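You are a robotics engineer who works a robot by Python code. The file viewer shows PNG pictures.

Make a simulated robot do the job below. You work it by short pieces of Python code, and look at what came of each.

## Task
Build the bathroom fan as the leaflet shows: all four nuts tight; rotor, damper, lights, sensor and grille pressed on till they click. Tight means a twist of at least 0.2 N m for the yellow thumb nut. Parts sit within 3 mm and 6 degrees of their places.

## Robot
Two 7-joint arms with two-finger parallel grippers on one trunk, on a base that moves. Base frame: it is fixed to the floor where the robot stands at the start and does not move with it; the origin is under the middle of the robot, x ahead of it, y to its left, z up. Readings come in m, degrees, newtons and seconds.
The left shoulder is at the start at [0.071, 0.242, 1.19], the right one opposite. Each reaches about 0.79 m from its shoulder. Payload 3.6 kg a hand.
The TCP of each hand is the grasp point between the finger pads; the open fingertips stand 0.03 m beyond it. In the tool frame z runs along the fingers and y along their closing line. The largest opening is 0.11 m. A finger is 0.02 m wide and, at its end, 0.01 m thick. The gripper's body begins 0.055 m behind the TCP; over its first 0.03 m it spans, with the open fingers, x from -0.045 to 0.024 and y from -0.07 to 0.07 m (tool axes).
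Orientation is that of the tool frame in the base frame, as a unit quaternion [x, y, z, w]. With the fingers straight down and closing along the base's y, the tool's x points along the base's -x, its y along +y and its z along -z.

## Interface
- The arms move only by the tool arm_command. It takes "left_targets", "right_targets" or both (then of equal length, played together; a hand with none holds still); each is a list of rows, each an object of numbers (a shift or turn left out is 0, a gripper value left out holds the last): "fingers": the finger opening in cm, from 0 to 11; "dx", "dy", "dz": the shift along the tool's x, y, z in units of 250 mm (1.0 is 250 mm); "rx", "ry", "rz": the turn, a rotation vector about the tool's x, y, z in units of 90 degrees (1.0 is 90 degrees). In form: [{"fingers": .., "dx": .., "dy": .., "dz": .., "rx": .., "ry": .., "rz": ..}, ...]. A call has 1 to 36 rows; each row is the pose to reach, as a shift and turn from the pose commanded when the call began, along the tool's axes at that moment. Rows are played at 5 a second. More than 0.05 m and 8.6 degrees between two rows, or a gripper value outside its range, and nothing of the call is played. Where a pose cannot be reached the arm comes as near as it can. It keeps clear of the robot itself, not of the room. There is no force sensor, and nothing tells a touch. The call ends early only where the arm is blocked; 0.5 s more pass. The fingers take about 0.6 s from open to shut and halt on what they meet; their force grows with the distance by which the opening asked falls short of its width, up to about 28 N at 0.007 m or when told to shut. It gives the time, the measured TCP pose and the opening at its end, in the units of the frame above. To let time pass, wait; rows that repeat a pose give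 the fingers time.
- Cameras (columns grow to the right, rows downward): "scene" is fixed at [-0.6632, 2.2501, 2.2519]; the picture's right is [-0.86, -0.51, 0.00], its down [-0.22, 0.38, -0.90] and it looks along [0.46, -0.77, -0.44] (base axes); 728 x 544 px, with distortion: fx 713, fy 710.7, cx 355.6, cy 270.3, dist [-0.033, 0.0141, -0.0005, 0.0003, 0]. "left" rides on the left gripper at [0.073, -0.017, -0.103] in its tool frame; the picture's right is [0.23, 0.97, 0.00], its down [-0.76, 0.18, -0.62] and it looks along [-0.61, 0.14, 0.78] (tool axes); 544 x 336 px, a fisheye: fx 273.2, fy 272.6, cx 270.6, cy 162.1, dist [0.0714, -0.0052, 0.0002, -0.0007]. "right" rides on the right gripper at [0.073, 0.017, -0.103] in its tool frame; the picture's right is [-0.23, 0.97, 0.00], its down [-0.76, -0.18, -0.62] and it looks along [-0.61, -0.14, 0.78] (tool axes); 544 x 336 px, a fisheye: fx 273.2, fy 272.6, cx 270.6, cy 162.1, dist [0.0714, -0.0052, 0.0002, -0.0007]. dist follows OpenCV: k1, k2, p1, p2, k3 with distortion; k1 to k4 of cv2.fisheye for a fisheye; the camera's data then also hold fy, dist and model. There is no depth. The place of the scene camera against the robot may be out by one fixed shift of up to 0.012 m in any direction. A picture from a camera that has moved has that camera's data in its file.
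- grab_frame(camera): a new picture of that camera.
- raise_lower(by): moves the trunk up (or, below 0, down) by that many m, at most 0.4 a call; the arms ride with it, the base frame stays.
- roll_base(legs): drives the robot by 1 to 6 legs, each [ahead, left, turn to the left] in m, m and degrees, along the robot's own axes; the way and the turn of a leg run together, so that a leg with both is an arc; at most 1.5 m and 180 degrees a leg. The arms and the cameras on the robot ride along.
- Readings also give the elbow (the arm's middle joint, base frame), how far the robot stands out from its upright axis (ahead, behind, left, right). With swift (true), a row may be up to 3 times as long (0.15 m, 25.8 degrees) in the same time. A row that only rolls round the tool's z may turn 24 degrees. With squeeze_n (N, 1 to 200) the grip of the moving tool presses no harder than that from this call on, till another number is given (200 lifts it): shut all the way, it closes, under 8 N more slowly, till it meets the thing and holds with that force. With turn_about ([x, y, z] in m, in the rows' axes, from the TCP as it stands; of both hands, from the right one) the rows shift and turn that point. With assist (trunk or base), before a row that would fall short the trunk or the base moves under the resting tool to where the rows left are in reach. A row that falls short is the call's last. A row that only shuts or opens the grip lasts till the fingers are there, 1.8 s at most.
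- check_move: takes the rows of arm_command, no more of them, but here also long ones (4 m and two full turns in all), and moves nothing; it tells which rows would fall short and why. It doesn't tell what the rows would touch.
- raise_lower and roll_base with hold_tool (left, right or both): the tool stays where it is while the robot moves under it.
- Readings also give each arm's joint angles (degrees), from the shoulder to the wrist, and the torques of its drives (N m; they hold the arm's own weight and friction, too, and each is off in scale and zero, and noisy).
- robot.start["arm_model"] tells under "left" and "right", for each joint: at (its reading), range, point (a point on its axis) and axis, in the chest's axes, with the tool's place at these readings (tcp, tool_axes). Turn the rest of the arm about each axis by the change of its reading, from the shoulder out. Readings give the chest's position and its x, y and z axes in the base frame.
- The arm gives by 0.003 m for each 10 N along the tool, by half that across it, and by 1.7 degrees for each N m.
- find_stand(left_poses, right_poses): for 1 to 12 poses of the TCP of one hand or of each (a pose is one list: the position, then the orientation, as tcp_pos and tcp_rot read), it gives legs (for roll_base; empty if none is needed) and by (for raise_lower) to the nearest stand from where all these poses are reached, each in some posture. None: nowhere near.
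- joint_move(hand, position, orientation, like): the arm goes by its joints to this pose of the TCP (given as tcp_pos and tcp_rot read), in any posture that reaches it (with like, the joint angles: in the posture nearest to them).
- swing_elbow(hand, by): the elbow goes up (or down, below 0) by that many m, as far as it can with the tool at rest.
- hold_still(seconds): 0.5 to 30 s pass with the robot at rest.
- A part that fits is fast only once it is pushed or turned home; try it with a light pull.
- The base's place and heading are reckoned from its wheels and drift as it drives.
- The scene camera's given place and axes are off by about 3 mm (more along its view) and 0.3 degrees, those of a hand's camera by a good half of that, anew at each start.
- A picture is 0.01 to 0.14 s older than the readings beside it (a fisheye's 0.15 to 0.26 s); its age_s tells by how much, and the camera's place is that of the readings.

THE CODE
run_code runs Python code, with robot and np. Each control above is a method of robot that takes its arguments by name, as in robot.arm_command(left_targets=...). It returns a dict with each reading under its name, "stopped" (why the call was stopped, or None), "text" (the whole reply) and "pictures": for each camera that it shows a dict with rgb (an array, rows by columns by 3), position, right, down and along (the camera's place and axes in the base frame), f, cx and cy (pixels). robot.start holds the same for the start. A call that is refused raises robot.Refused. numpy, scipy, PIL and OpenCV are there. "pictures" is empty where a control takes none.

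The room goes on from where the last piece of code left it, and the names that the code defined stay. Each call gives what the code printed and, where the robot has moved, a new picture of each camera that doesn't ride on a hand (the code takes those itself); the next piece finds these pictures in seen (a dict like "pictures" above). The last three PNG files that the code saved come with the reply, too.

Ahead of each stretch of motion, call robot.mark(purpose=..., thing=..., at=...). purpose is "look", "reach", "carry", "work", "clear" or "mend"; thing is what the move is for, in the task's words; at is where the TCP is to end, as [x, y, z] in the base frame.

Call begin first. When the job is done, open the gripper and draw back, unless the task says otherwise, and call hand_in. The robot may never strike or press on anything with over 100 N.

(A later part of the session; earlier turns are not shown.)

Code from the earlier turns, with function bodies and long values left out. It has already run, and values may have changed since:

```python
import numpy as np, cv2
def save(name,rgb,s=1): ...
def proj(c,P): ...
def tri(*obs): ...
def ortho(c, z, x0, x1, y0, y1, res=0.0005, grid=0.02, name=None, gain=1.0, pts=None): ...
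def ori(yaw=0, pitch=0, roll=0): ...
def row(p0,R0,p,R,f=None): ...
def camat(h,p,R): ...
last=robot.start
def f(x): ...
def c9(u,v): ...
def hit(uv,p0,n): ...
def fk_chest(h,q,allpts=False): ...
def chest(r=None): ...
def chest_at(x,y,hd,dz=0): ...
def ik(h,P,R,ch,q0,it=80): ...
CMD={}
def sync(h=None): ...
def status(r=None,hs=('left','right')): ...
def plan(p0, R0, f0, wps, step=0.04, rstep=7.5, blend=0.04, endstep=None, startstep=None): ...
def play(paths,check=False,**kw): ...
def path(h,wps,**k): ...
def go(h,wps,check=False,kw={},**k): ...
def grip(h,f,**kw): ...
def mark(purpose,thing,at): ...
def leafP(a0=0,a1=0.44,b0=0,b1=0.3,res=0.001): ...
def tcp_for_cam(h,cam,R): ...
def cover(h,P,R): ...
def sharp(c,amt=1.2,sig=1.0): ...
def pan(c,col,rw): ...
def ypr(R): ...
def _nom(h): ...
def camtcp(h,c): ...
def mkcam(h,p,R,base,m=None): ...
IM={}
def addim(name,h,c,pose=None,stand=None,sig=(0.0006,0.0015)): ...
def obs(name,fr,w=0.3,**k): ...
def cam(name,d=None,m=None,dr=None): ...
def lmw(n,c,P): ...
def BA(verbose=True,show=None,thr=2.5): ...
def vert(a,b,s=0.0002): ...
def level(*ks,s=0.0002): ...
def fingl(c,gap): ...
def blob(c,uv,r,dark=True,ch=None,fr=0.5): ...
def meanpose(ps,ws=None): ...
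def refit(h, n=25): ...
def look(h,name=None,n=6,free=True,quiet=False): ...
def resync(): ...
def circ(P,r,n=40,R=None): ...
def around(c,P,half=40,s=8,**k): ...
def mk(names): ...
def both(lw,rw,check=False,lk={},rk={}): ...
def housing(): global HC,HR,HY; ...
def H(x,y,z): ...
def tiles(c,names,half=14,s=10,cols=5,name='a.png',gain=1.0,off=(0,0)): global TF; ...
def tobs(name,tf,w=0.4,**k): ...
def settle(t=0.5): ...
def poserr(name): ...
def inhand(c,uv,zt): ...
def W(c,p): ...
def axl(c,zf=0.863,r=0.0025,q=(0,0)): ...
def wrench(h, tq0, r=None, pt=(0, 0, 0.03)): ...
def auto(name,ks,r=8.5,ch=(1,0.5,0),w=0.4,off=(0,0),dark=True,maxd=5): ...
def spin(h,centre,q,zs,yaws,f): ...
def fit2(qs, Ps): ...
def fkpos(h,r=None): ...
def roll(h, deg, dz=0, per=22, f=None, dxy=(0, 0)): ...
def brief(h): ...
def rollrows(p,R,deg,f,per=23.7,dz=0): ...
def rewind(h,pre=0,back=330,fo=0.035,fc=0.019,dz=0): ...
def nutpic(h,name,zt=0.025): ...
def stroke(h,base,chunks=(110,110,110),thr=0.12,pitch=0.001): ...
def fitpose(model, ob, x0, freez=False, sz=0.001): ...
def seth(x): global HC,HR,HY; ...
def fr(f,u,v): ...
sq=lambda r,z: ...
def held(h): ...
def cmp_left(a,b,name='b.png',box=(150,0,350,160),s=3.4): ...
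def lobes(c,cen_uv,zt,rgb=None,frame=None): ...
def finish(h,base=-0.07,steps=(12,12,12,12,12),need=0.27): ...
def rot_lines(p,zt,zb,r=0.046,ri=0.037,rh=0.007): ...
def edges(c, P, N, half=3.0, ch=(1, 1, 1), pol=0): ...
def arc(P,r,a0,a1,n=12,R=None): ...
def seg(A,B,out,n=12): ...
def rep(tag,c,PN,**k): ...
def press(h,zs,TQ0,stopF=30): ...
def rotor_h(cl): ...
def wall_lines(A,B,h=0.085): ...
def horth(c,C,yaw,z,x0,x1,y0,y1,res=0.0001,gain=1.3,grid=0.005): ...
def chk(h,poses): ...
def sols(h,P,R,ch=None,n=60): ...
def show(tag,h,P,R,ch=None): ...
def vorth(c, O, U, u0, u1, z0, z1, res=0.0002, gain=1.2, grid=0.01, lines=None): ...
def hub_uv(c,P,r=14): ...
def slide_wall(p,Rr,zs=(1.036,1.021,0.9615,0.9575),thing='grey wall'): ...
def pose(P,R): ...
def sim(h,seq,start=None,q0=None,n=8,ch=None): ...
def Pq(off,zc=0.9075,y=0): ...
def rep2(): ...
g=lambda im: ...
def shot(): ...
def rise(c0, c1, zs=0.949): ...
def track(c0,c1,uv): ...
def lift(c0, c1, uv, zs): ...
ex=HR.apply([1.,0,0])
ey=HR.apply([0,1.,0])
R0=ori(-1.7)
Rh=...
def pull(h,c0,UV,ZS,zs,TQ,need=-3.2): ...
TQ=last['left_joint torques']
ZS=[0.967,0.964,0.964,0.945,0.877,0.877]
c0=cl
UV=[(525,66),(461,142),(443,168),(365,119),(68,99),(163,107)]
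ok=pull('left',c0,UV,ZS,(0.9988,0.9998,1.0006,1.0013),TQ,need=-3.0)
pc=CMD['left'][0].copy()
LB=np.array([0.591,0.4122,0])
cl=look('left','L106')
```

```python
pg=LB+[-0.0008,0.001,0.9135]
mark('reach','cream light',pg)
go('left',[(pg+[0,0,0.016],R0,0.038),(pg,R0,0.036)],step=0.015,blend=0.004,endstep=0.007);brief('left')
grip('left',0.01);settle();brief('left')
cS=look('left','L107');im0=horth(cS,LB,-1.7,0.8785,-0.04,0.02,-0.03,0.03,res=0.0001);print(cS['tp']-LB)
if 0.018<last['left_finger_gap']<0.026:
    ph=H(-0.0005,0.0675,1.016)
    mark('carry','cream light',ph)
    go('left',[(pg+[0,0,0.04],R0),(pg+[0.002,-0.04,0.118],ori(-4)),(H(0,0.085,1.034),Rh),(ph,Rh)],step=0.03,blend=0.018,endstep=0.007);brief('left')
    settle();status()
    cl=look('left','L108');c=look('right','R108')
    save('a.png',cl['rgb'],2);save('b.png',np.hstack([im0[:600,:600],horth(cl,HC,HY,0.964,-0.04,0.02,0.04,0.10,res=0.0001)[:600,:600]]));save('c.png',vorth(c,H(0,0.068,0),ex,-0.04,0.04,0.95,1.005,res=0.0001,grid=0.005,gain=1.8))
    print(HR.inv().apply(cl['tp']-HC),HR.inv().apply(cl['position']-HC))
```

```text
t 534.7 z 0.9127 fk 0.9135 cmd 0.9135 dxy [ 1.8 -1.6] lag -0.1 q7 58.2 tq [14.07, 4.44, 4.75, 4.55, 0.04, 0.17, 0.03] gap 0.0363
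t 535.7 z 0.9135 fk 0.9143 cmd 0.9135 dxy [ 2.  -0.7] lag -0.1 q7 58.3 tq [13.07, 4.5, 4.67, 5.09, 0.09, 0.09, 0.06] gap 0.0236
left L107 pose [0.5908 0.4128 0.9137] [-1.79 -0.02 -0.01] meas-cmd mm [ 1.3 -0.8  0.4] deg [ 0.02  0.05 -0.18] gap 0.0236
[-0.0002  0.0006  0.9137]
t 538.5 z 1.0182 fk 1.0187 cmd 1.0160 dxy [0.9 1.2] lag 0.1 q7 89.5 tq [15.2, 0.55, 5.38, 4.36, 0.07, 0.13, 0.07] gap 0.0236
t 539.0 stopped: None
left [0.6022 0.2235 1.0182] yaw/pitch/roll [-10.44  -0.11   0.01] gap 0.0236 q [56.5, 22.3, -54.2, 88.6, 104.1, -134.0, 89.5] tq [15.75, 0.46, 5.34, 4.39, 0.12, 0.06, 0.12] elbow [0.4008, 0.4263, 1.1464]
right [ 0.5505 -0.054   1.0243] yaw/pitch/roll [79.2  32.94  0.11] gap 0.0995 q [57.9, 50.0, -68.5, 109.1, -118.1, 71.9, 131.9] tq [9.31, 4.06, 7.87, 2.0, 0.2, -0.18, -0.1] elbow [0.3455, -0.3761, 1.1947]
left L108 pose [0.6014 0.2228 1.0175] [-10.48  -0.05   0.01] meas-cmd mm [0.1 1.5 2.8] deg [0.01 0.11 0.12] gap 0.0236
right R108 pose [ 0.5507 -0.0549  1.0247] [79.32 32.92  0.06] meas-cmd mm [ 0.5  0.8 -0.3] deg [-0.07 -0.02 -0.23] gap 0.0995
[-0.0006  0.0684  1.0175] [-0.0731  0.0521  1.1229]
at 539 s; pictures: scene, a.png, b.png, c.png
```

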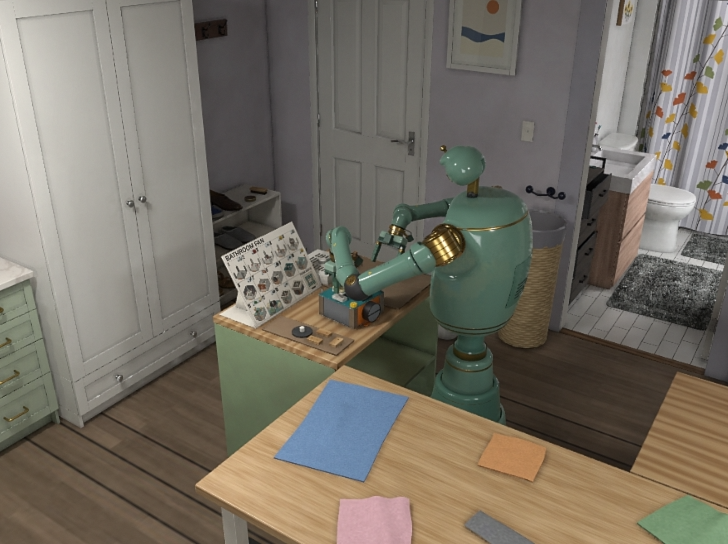

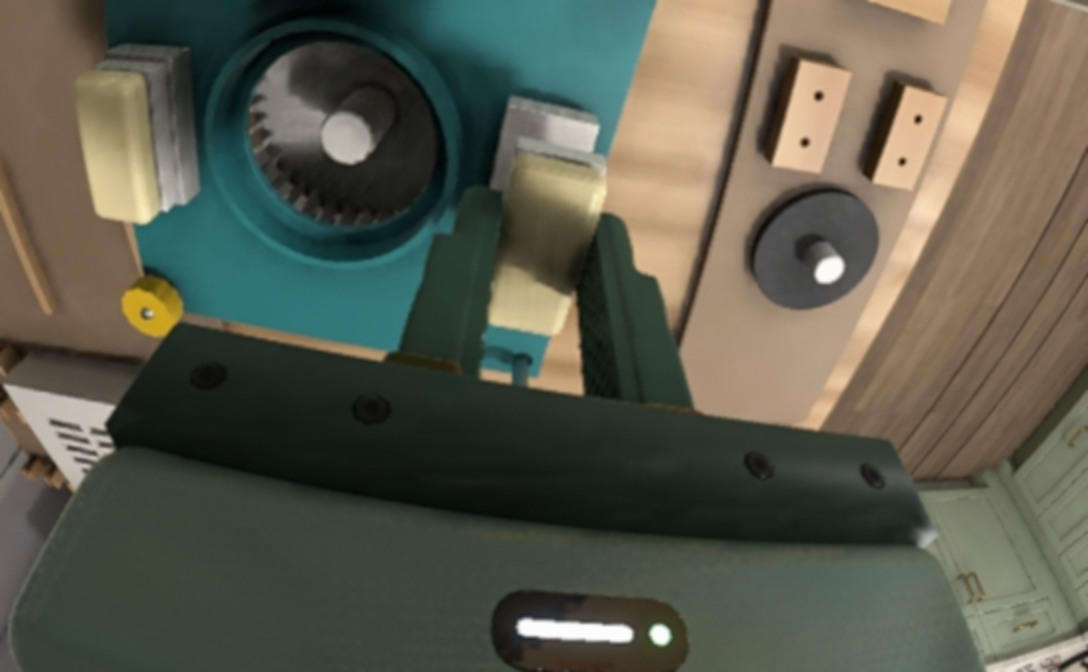

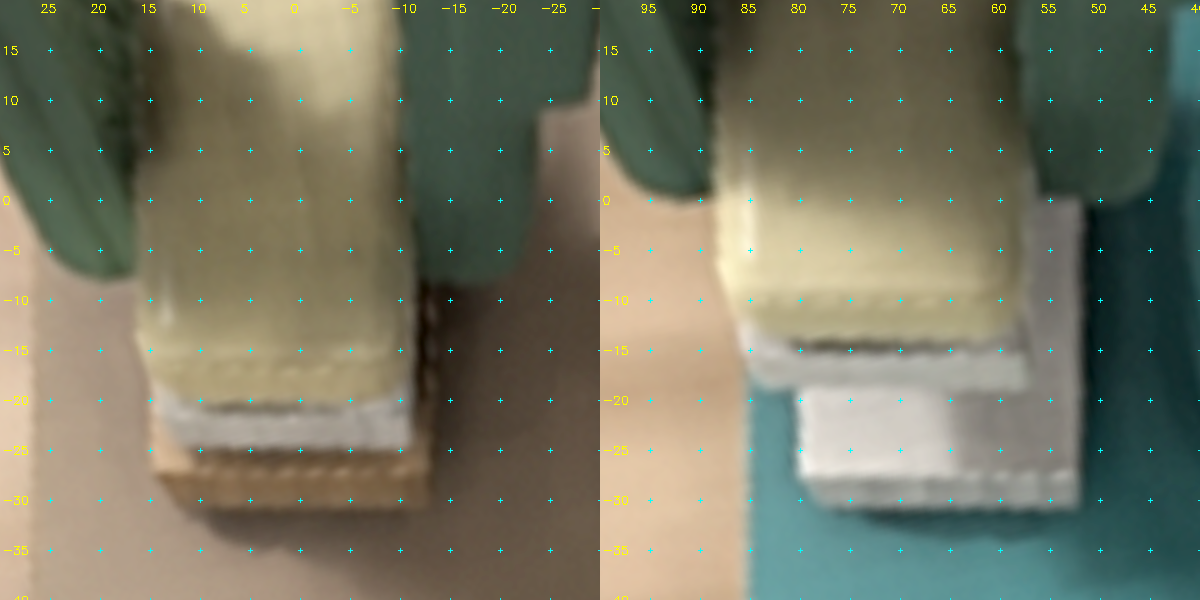

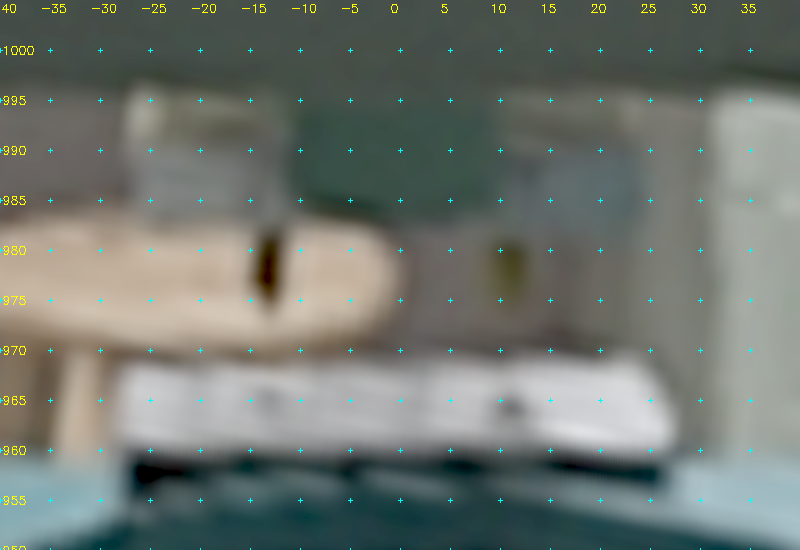

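```python
p=CMD['left'][0]+0.0002*ex-0.0019*ey
go('left',[(np.r_[p[:2],1.009],Rh)],step=0.004);brief('left');settle()
TQ=last['left_joint torques']
cl=look('left','L109');c=look('right','R109')
save('b.png',horth(cl,HC,HY,0.964,-0.04,0.0,0.04,0.09,res=0.00008,gain=1.6));save('c.png',vorth(c,H(0,0.067,0),ex,-0.04,0.04,0.95,1.005,res=0.0001,grid=0.005,gain=1.8))
print(HR.inv().apply(cl['tp']-HC),HR.inv().apply(cl['position']-HC))
```

```text
t 540.2 z 1.0094 fk 1.0101 cmd 1.0090 dxy [0.8 1.2] lag 0.1 q7 88.3 tq [15.4, 0.14, 5.12, 4.41, 0.01, 0.1, 0.09] gap 0.0236
left L109 pose [0.6015 0.2208 1.0094] [-10.48  -0.04   0.03] meas-cmd mm [0.6 1.2 0.8] deg [-0.02  0.1   0.11] gap 0.0236
right R109 pose [ 0.5507 -0.0549  1.0247] [79.35 32.92  0.03] meas-cmd mm [ 0.4  0.7 -0.4] deg [-0.06  0.04 -0.13] gap 0.0995
[-0.0002  0.0665  1.0094] [-0.0727  0.0502  1.1149]
at 541 s; pictures: scene, b.png, c.png
```

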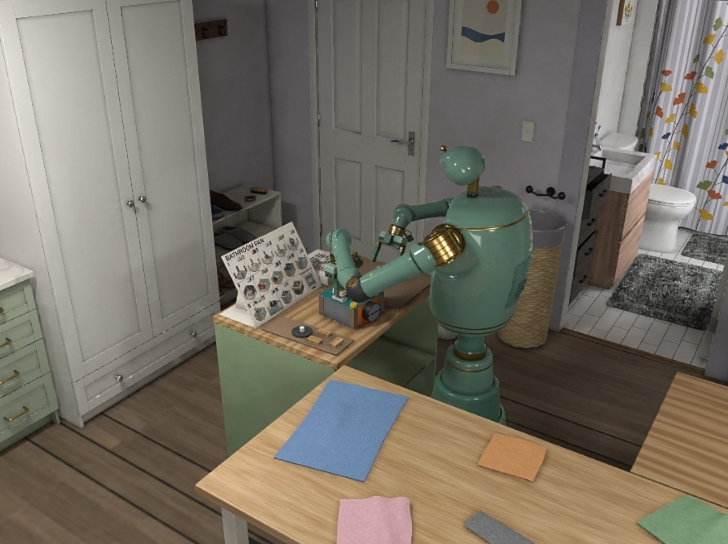

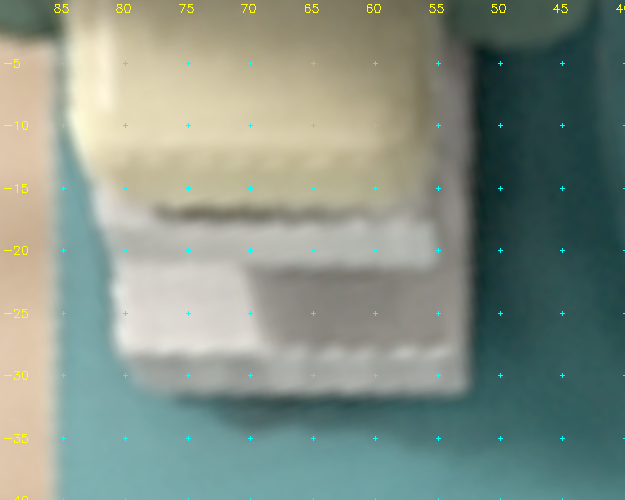

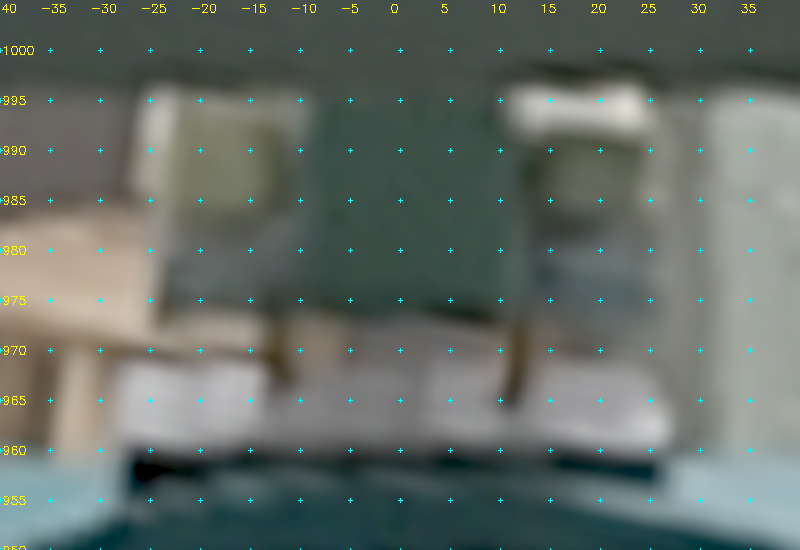

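```python
p=CMD['left'][0]-0.0008*ex
mark('work','cream light',np.r_[p[:2],0.999])
go('left',[(np.r_[p[:2],1.0078],Rh),(np.r_[p[:2],1.0015],Rh)],step=0.003,blend=0.0005);brief('left');F=wrench('left',TQ);print(F)
if last['left_tcp_pos'][2]<1.0065:
    press('left',(0.996,0.9925),TQ,stopF=14)
settle()
cl=look('left','L110',free=False);c=look('right','R110')
print(wrench('left',TQ));brief('left')
save('a.png',cl['rgb'],2);save('b.png',horth(cl,HC,HY,0.964,-0.04,0.0,0.04,0.09,res=0.00008,gain=1.6));save('c.png',vorth(c,H(0,0.055,0),ex,-0.04,0.04,0.95,1.005,res=0.0001,grid=0.005,gain=1.8))
```

```text
t 542.0 z 1.0035 fk 1.0054 cmd 1.0015 dxy [1.5 1.1] lag 0.1 q7 87.5 tq [12.37, -1.61, 3.41, 3.43, 0.32, 0.75, 0.12] gap 0.0236
[-1.8505  3.5687  9.4937]
cmd 0.9960 z 0.9989 fk 1.0004 F [-2.1  3.8 12. ] gap 0.0236
cmd 0.9925 z 0.9988 fk 0.9994 F [-3.5  4.9 17.9] gap 0.0236
left L110 pose [0.6016 0.2205 0.9998] [-10.45   0.05  -0.11] meas-cmd mm [1.2 0.1 7.3] deg [ 0.1  -0.07  0.1 ] gap 0.0236
right R110 pose [ 0.5503 -0.0549  1.0253] [79.42 32.95  0.12] meas-cmd mm [-0.4  0.7  0.6] deg [-0.01 -0.08 -0.09] gap 0.0995
[-2.1989  4.092  16.4732]
t 543.6 z 0.9988 fk 0.9991 cmd 0.9925 dxy [1.5 0.1] lag 0.1 q7 86.3 tq [9.09, -1.17, 1.61, 2.67, 0.32, 0.85, 0.2] gap 0.0236
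at 544 s; pictures: scene, a.png, b.png, c.png
```

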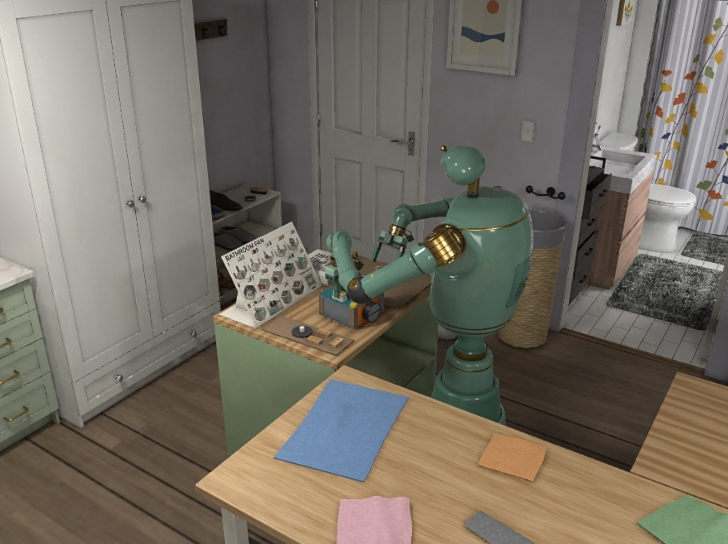

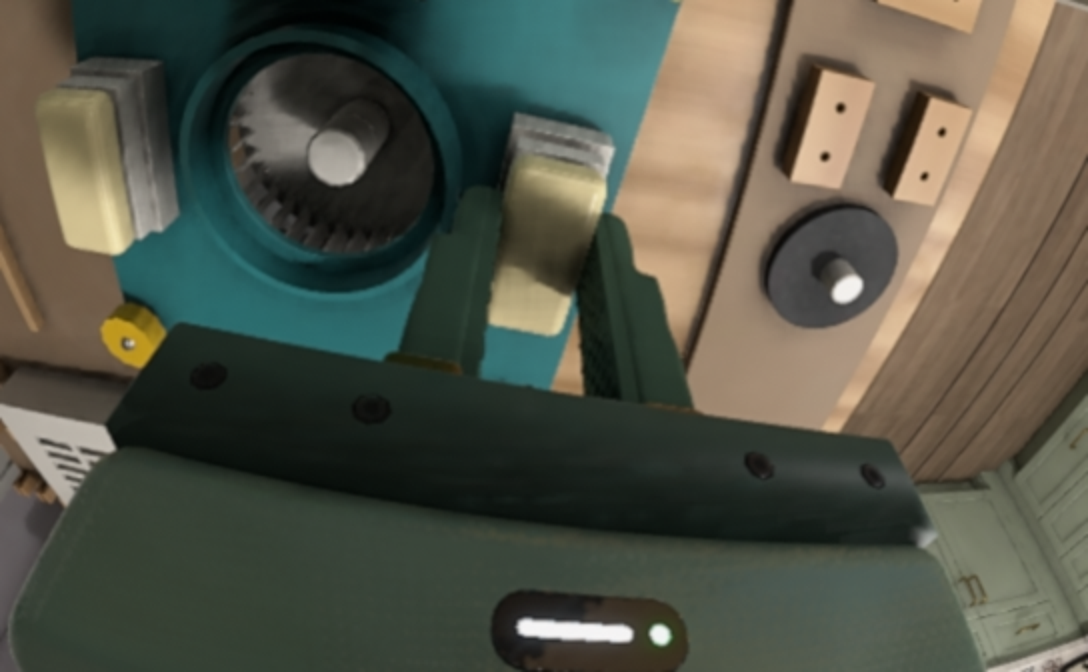

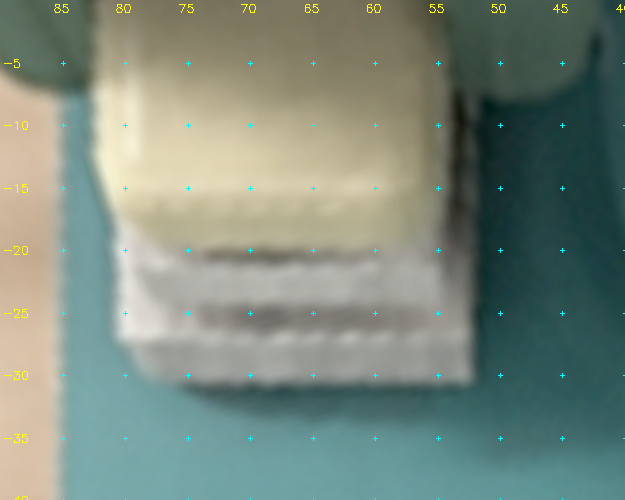

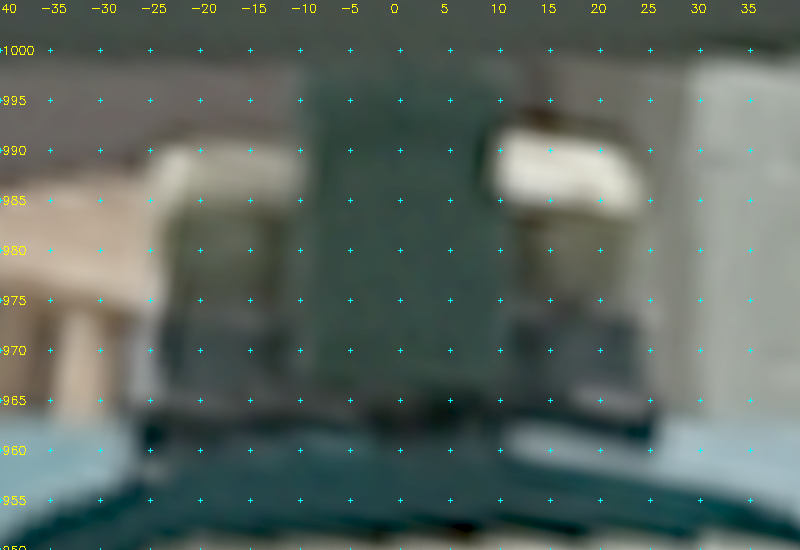

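```python
c0=cl
UV=[(64,171),(420,54),(412,78),(470,66),(168,78),(423,143),(81,31)];ZS=[0.967,0.879,0.879,0.879,0.945,0.89,0.952]
ok=pull('left',c0,UV,ZS,(0.9992,1.0002,1.001,1.0017),TQ,need=-3.0);print(ok)
if ok:
    mark('clear','cream light',CMD['left'][0]+[0,0,0.04])
    grip('left',0.036);settle()
    c1=look('left','L111',free=False);print('after',lift(c0,c1,UV,ZS),wrench('left',TQ),last['left_tcp_pos'])
    save('b.png',horth(c1,HC,HY,0.964,-0.04,0.0,0.04,0.09,res=0.00012,gain=1.6))
    ims=[ortho(cam(k),0.872,0.62,0.72,0.33,0.43,res=0.00015,grid=0.01) for k in ('L111','L97')]
    save('c.png',np.hstack(ims))
    print(tri((cam('L110'),(423.2,143.7)),(cam('L97'),(290.5,186)),(cam('R90'),(44.5,58)),(cam('L99'),(490.3,152.2))))
```

```text
cmd 0.9992 F [-4.6  3.7  3.3] [-4.8  4.1  3.8] z 0.9988 rise (array([-0.05,  0.27, -0.02]), 0.32)
cmd 1.0002 F [-1.8  3.   1.3] [-0.7  2.7  1.6] z 0.9988 rise (array([-0.07,  0.23,  0.08]), 0.24)
cmd 1.0010 F [ 1.   1.9 -3. ] [ 0.1  2.3 -1.4] z 0.9988 rise (array([-0.14,  0.23,  0.  ]), 0.32)
cmd 1.0017 F [-0.3  2.8 -1.1] [ 0.3  2.4 -1.6] z 0.9988 rise (array([-0.11,  0.17, -0.03]), 0.16)
None
at 547 s; pictures: scene
```

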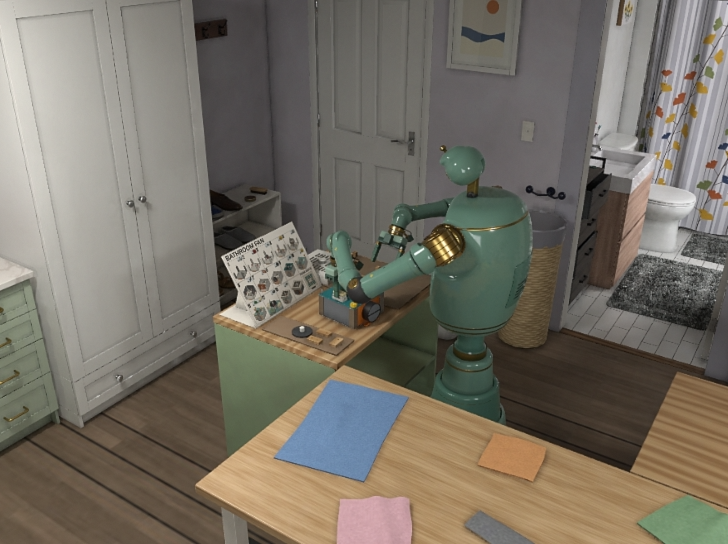

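```python
ok=pull('left',c0,UV,ZS,(1.0025,),TQ,need=-2.4);print(ok)
if ok is not False:
    mark('clear','cream light',CMD['left'][0]+[0,0,0.04])
    grip('left',0.036);settle()
    c1=look('left','L111',free=False);print('after',lift(c0,c1,UV,ZS),wrench('left',TQ),last['left_tcp_pos'])
    save('b.png',horth(c1,HC,HY,0.964,-0.04,0.0,0.04,0.09,res=0.00012,gain=1.6))
    ims=[ortho(cam(k),0.872,0.62,0.72,0.33,0.43,res=0.00015,grid=0.01) for k in ('L111','L97')]
    save('c.png',np.hstack(ims))
    print(tri((cam('L110'),(423.2,143.7)),(cam('L97'),(290.5,186)),(cam('R90'),(44.5,58)),(cam('L99'),(490.3,152.2))))
```

```text
cmd 1.0025 F [-0.   2.6 -1. ] [ 0.2  2.6 -1.5] z 0.9988 rise (array([-0.11,  0.24, -0.01]), 0.2)
None
left L111 pose [0.6007 0.2194 1.0017] [-10.92  -0.15  -0.14] meas-cmd mm [ 0.3 -1.  -0.8] deg [ 0.16  0.13 -0.38] gap 0.0359
after (array([-1.43, -0.34,  1.96]), 4.78) [ 0.138  -0.3042  0.4243] [0.601, 0.2192, 1.0011]
(array([0.6702, 0.3855, 0.8852]), [array([-0.89,  0.04]), array([-0.22,  0.44]), array([-0.2 ,  5.77]), array([-2.84,  0.63])])
at 549 s; pictures: scene, b.png, c.png
```

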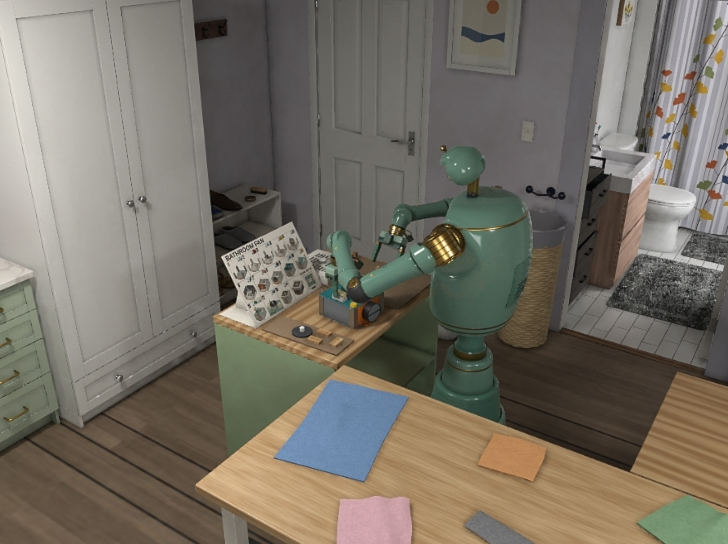

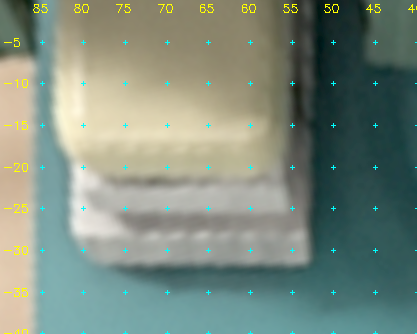

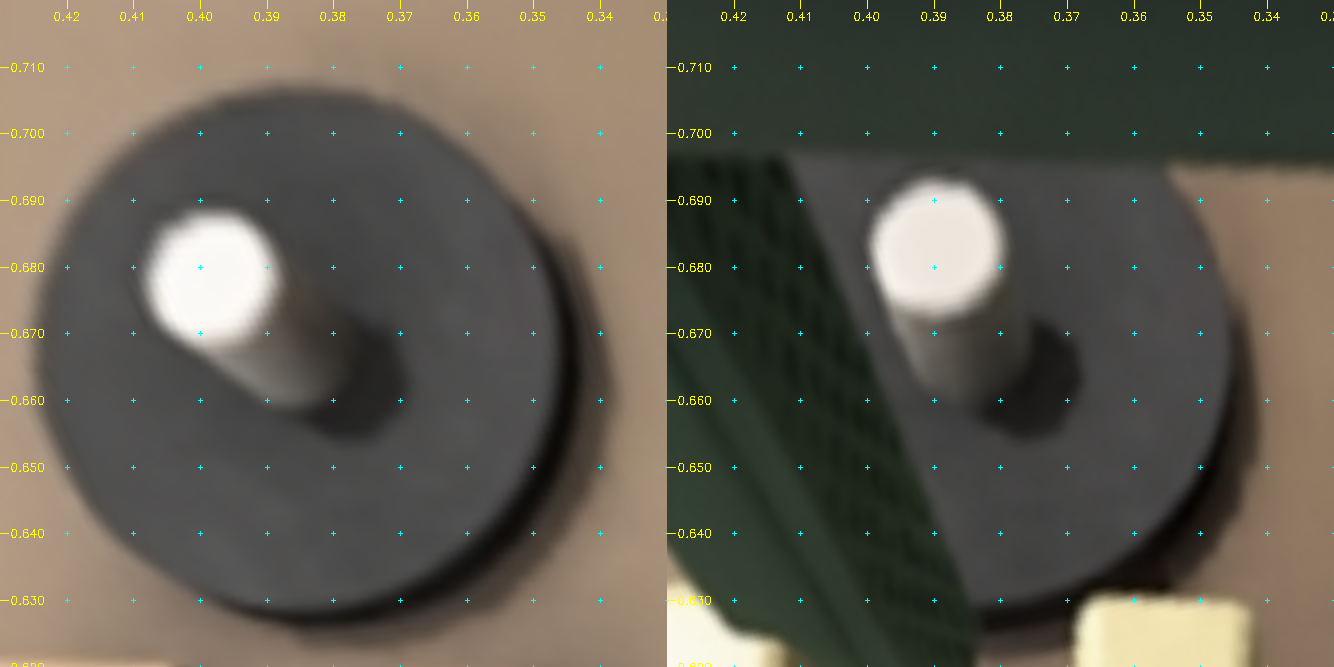

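```python
print(lift(c0,c1,UV[:6],ZS[:6]))
pc=CMD['left'][0].copy()
FD=np.array([0.6675,0.3848,0]);Rfd=ori(-6)
chk('left',[(FD+[0,0,0.905],Rfd)])
mark('reach','black filter disc',FD+[0,0,0.935])
go('left',[(pc+[0,0,0.036],Rh,0.036),(np.array([0.652,0.35,1.025]),Rfd,0.036),(FD+[0,0,0.975],Rfd,0.036),(FD+[0,0,0.935],Rfd,0.036)],step=0.035,blend=0.018,endstep=0.01);brief('left')
settle()
cl=look('left','L112');c=look('right','R112')
save('b.png',horth(cl,FD,0,0.872,-0.05,0.05,-0.05,0.05,res=0.00014));save('c.png',c['rgb'][::-1,::-1][130:230,160:360].copy(),5)
print(cl['tp']-FD,cl['position']-FD)
```

```text
(array([-4.37,  1.15,  0.79]), 2.11)
every row is in reach
t 551.7 z 0.9323 fk 0.9325 cmd 0.9350 dxy [3.2 0.8] lag -0.3 q7 45.6 tq [16.08, 2.26, 3.64, 5.06, 0.1, 0.01, 0.14] gap 0.0359
left L112 pose [0.669  0.385  0.9343] [-6.16  0.01 -0.05] meas-cmd mm [ 2.7  0.7 -1.2] deg [ 0.09 -0.03 -0.28] gap 0.0359
right R112 pose [ 0.5511 -0.0551  1.0248] [79.35 32.93  0.08] meas-cmd mm [ 1.1  0.3 -0.4] deg [-0.04 -0.02 -0.16] gap 0.0995
[0.0015 0.0002 0.9343] [-0.0725 -0.0082  1.0396]
at 552 s; pictures: scene, b.png, c.png
```

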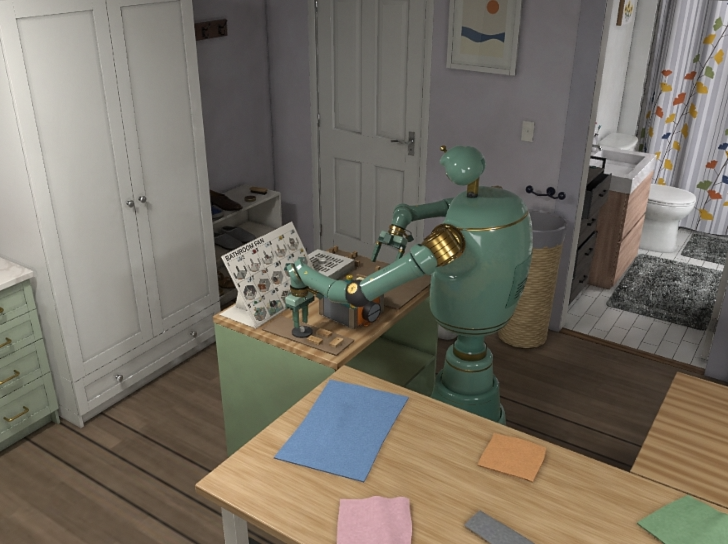

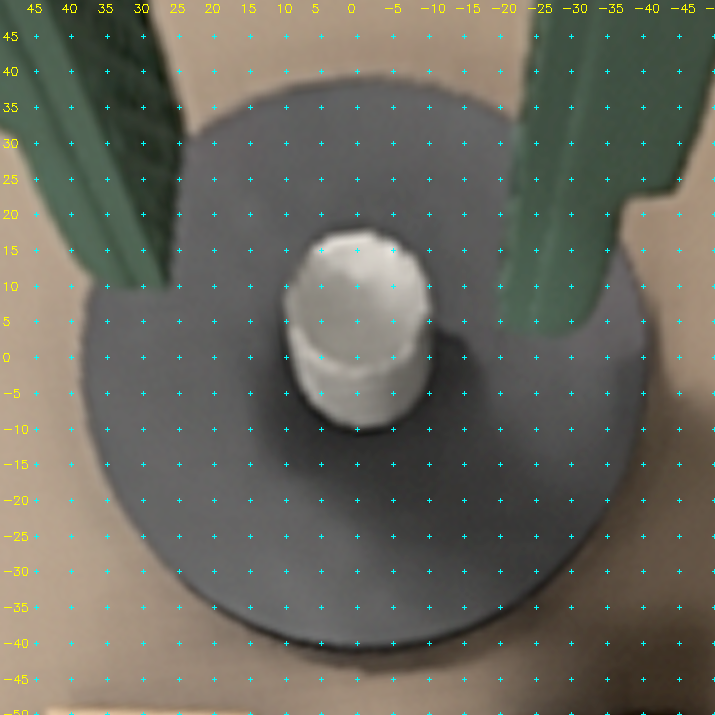

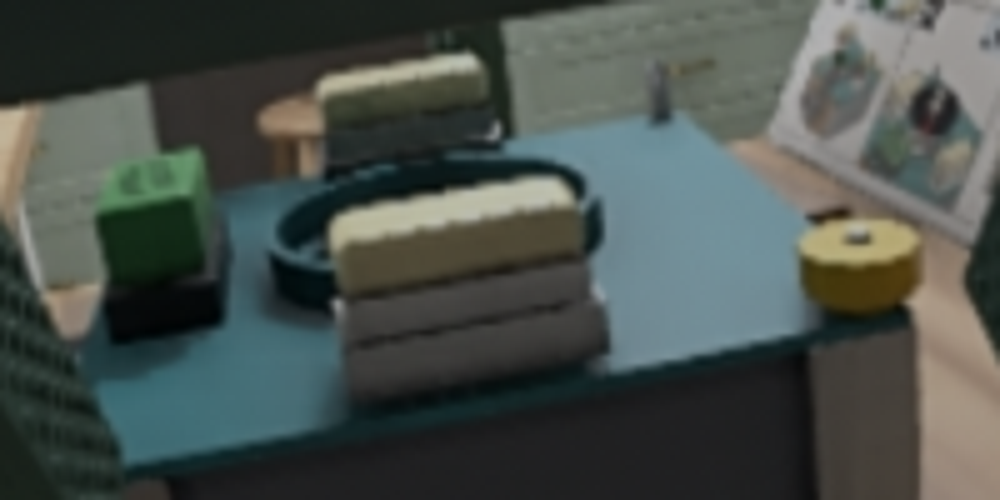

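```python
pg=FD+[-0.0018,-0.0011,0.9065]
mark('reach','black filter disc',pg)
go('left',[(pg+[0,0,0.014],Rfd,0.034),(pg,Rfd,0.032)],step=0.015,blend=0.004,endstep=0.007);brief('left')
grip('left',0.005);settle();brief('left')
cS=look('left','L113');im0=horth(cS,FD,0,0.872,-0.05,0.05,-0.05,0.05,res=0.00016);print(cS['tp']-FD)
if 0.014<last['left_finger_gap']<0.022:
    ph=H(-0.0005,-0.001,1.02)
    mark('carry','black filter disc',ph)
    go('left',[(pg+[0,0,0.04],Rfd),(pg+[-0.01,-0.03,0.135],Rfd),(H(0,0.025,1.048),Rh),(ph,Rh)],step=0.03,blend=0.018,endstep=0.007);brief('left')
    settle();status()
    cl=look('left','L114');c=look('right','R114')
    save('a.png',cl['rgb'],2);save('b.png',np.hstack([im0[:620,:620],horth(cl,HC,HY,0.964,-0.05,0.05,-0.05,0.05,res=0.00016,gain=1.8)[:620,:620]]));save('c.png',vorth(c,H(0,0,0),ex,-0.055,0.055,0.945,1.005,res=0.00012,grid=0.005,gain=1.8))
    print(HR.inv().apply(cl['tp']-HC),HR.inv().apply(cl['position']-HC))
```

```text
t 553.4 z 0.9063 fk 0.9068 cmd 0.9065 dxy [ 2.6 -0.6] lag -0.1 q7 42.1 tq [16.37, 1.74, 3.41, 4.22, 0.09, 0.1, 0.08] gap 0.0322
t 554.4 z 0.9050 fk 0.9063 cmd 0.9065 dxy [ 4.  -0.7] lag -0.1 q7 42.2 tq [15.22, 2.22, 3.45, 4.97, 0.15, 0.22, 0.08] gap 0.0164
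left L113 pose [0.6674 0.3833 0.9065] [-6.02 -0.05 -0.1 ] meas-cmd mm [ 3.2 -0.7 -0.1] deg [ 0.2   0.1  -0.02] gap 0.0164
[-0.0001 -0.0015  0.9065]
t 557.6 z 1.0189 fk 1.0185 cmd 1.0200 dxy [ 0.  -0.1] lag -0.0 q7 96.9 tq [15.22, -1.48, 5.23, 4.99, 0.02, 0.14, 0.09] gap 0.0164
t 558.1 stopped: None
left [0.5884 0.1543 1.0194] yaw/pitch/roll [-10.44  -0.02  -0.23] gap 0.0164 q [58.0, 13.2, -57.8, 86.0, 103.0, -135.5, 97.1] tq [16.3, -1.74, 4.82, 4.66, 0.17, 0.03, 0.13] elbow [0.4136, 0.3766, 1.1455]
right [ 0.551  -0.0551  1.0247] yaw/pitch/roll [79.38 32.94  0.16] gap 0.0995 q [58.0, 50.0, -68.5, 109.1, -118.1, 71.9, 131.9] tq [9.3, 4.3, 7.93, 1.96, 0.19, -0.17, -0.09] elbow [0.345, -0.3773, 1.192]
left L114 pose [0.5885 0.1542 1.0199] [-10.49   0.01  -0.12] meas-cmd mm [-0.5 -0.6 -0.2] deg [ 0.2  -0.04  0.13] gap 0.0164
right R114 pose [ 0.5511 -0.0551  1.0248] [79.37 32.94  0.09] meas-cmd mm [ 1.  -0.  -0.5] deg [-0.03 -0.03 -0.12] gap 0.0995
[-0.0007 -0.0014  1.0199] [-0.0733 -0.0179  1.1252]
at 558 s; pictures: scene, a.png, b.png, c.png
```

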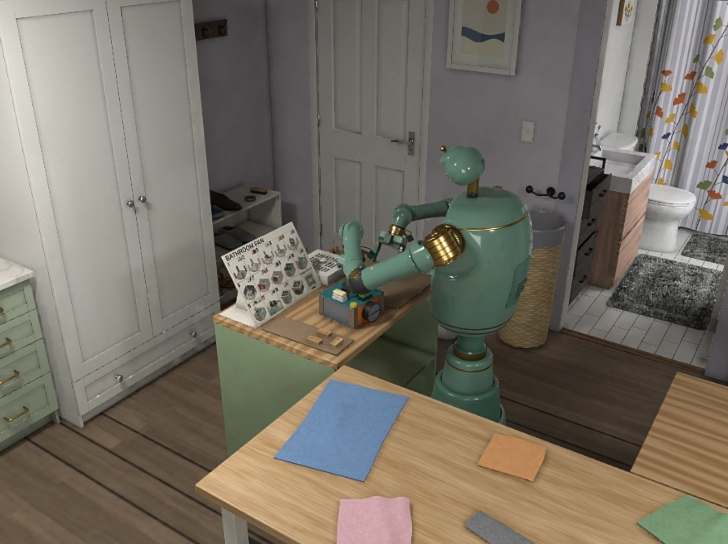

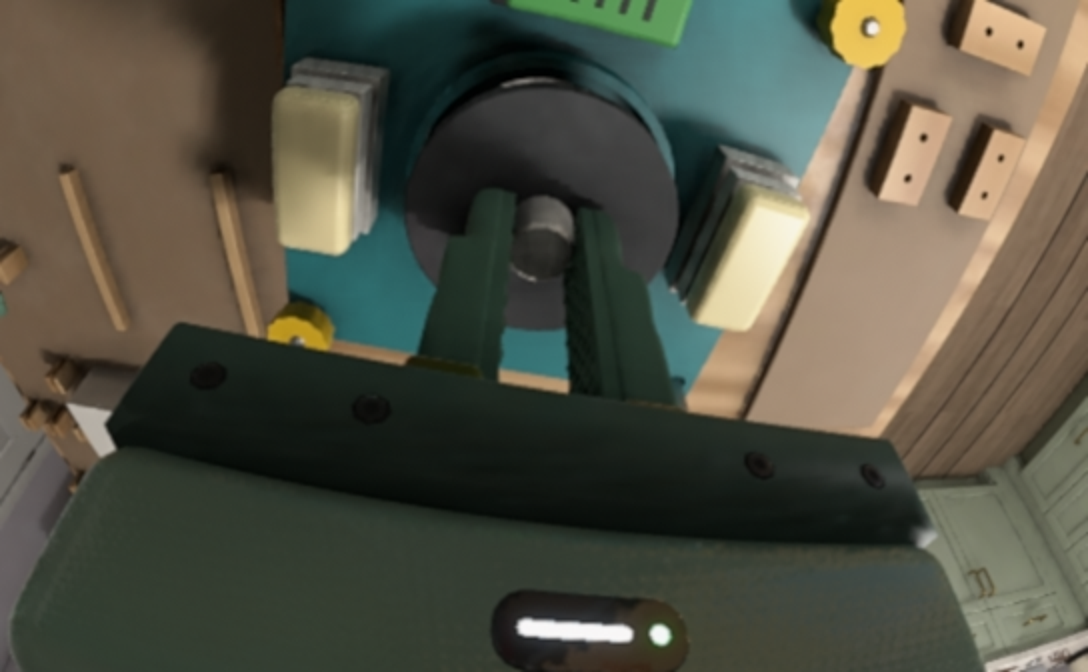

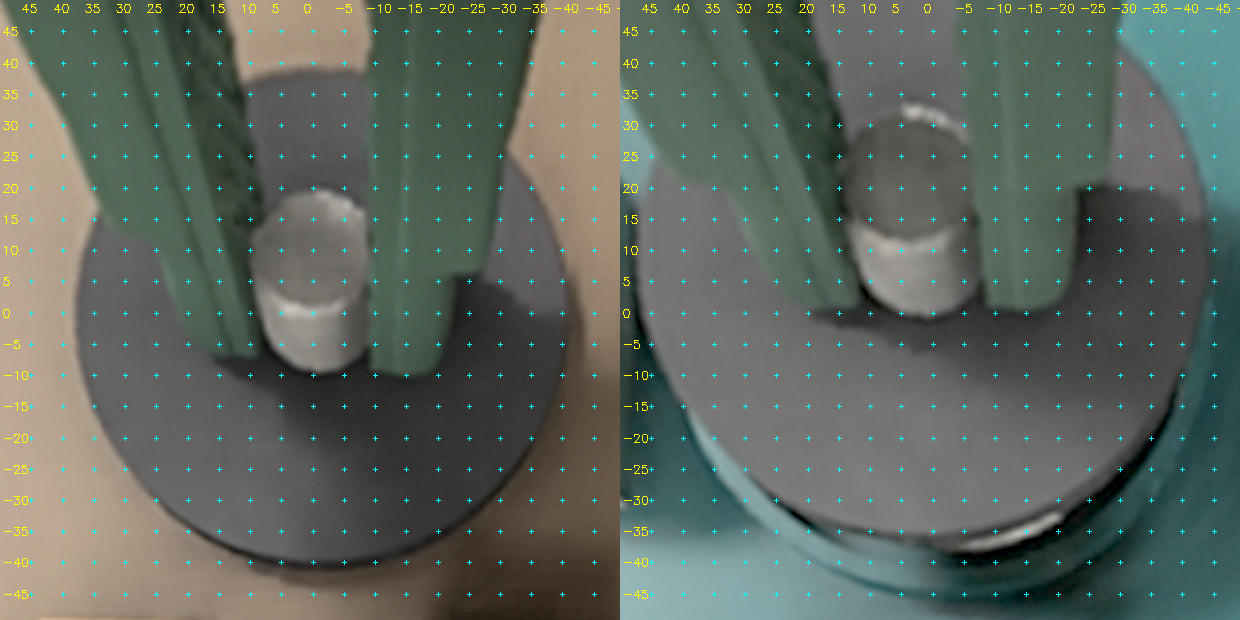

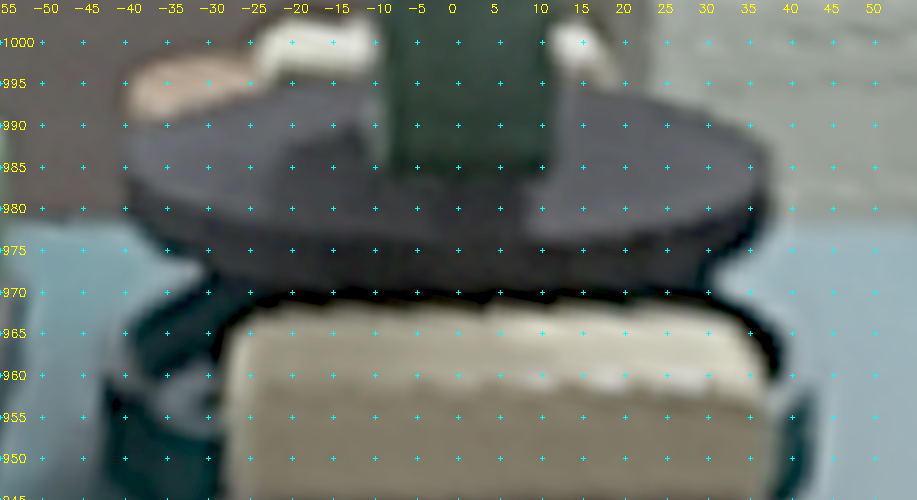

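```python
p=CMD['left'][0]+0.0002*ex
TQ=last['left_joint torques']
mark('carry','black filter disc',np.r_[p[:2],0.9925])
rows=[(np.r_[p[:2],z],ori(HY+a),0.005) for z,a in zip((1.013,1.007,1.004,1.001,0.998),(0,2,6,10,12))]
play({'left':rows});brief('left');F=wrench('left',TQ);print(F)
if F[2]<4 and last['left_tcp_pos'][2]<1.001: press('left',(0.9925,0.9905),TQ,stopF=3)
settle()
cl=look('left','L115',free=False);c=look('right','R115')
save('a.png',cl['rgb'],2);save('b.png',horth(cl,HC,HY,0.964,-0.05,0.05,-0.05,0.05,res=0.00016,gain=1.8))
```

```text
t 559.6 z 0.9958 fk 0.9968 cmd 0.9980 dxy [ 0.1 -0.5] lag -0.1 q7 104.6 tq [15.33, -1.82, 4.85, 4.63, 0.03, 0.17, 0.05] gap 0.0164
[-1.5213  1.1075  2.2252]
cmd 0.9925 z 0.9929 fk 0.9925 F [-2.1  1.4  2.6] gap 0.0164
cmd 0.9905 z 0.9920 fk 0.9920 F [-1.5  0.5  5.2] gap 0.0164
left L115 pose [0.5894 0.1556 0.9927] [ 1.31  0.11 -0.1 ] meas-cmd mm [0.4 1.1 2.2] deg [ 0.11 -0.1  -0.14] gap 0.0164
right R115 pose [ 0.5509 -0.055   1.0246] [79.38 32.93  0.06] meas-cmd mm [ 0.6 -0.  -0.9] deg [-0.03  0.03 -0.05] gap 0.0995
at 561 s; pictures: scene, a.png, b.png
```

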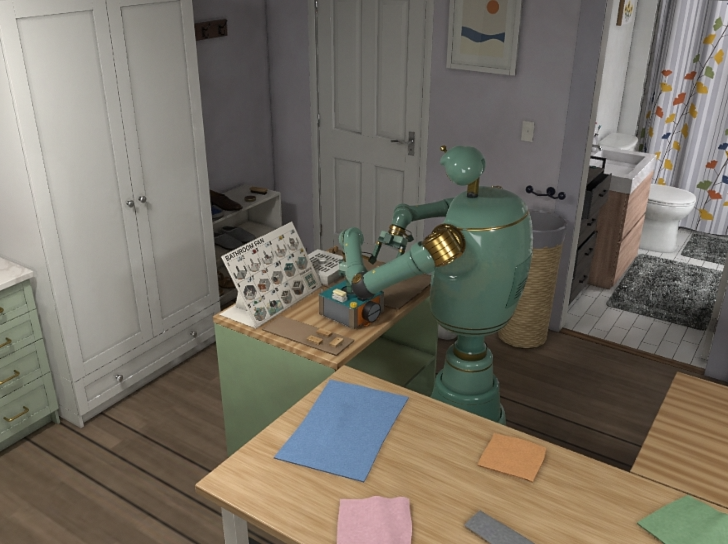

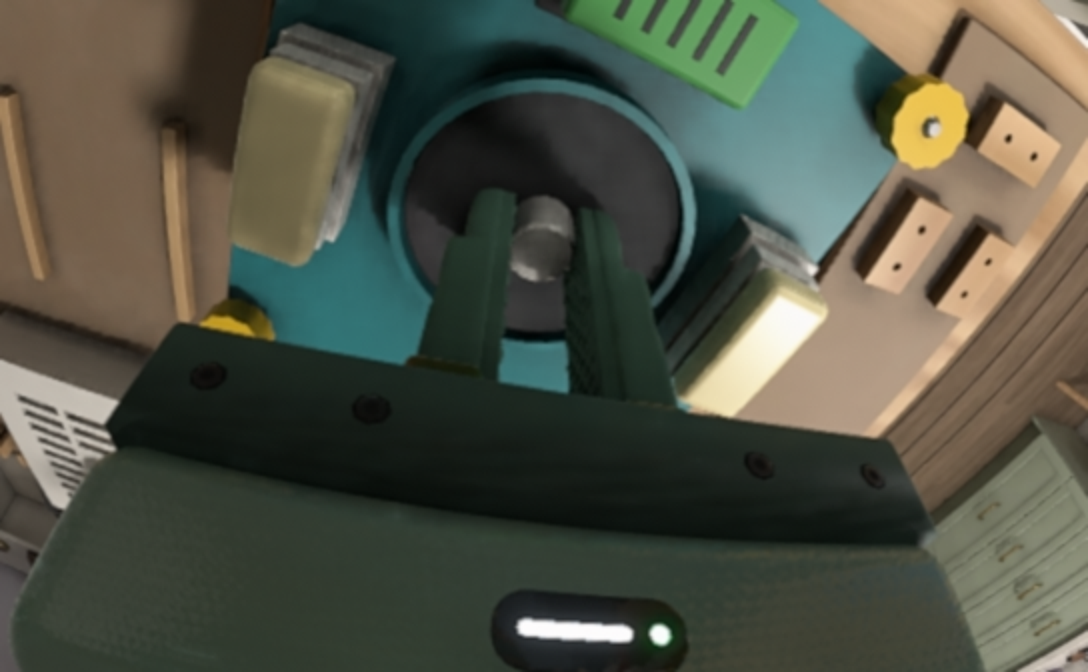

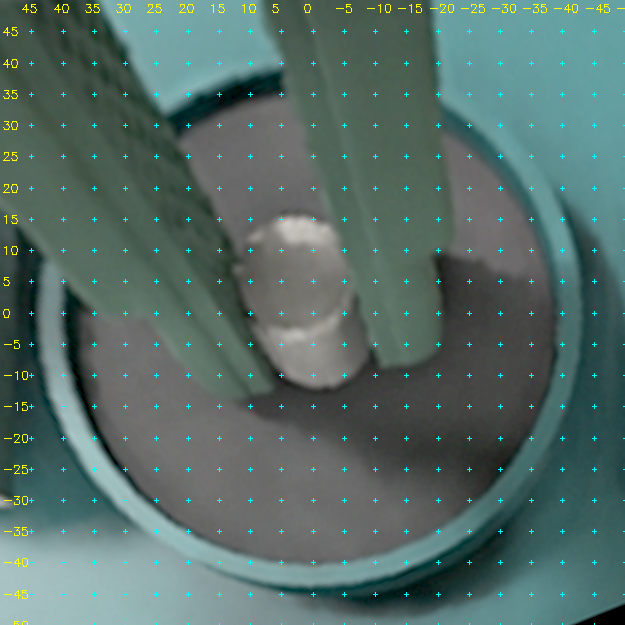

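```python
UV2=[(64,171),(168,78),(81,31),(30,30),(57,126),(420,54),(412,78)];ZS2=[0.967,0.945,0.952,0.96,0.984,0.879,0.879]
print(np.round(track(cam('L110'),cam('L111'),UV2)-np.array(UV2),1))
G0=np.array([0.87,-0.10,0.91])
ks=[]
for k in IM:
    cc=cam(k);uv=proj(cc,G0);d=np.linalg.norm(cc['position']-G0)
    if 0<uv[0]<cc['rgb'].shape[1] and 0<uv[1]<cc['rgb'].shape[0]*0.72 and d<0.5: print(k,np.round(uv),round(d,3),np.round(cc['position'],3))
ims=[ortho(cam(k),0.912,0.75,1.0,-0.23,0.03,res=0.00035,grid=0.02) for k in ('R40','R50')]
save('a.png',np.hstack(ims))
```

```text
[[ 4.2 -0. ]
 [ 0.9  6.4]
 [ 5.4  0.6]
 [ 3.3  1.1]
 [ 4.5 -0.4]
 [ 1.  -1.4]
 [ 1.3 -1.5]]
R40 [149. 189.] 0.253 [ 0.873 -0.241  1.12 ]
R41 [120. 203.] 0.232 [ 0.876 -0.25   1.086]
R44 [115. 202.] 0.282 [ 0.876 -0.286  1.122]
R47 [ 90. 206.] 0.304 [ 0.867 -0.318  1.122]
R50 [ 90. 206.] 0.304 [ 0.867 -0.318  1.122]
R51 [ 63. 213.] 0.281 [ 0.867 -0.319  1.086]
L115 [ 53. 233.] 0.465 [0.517 0.138 1.098]
at 561 s; pictures: a.png
```

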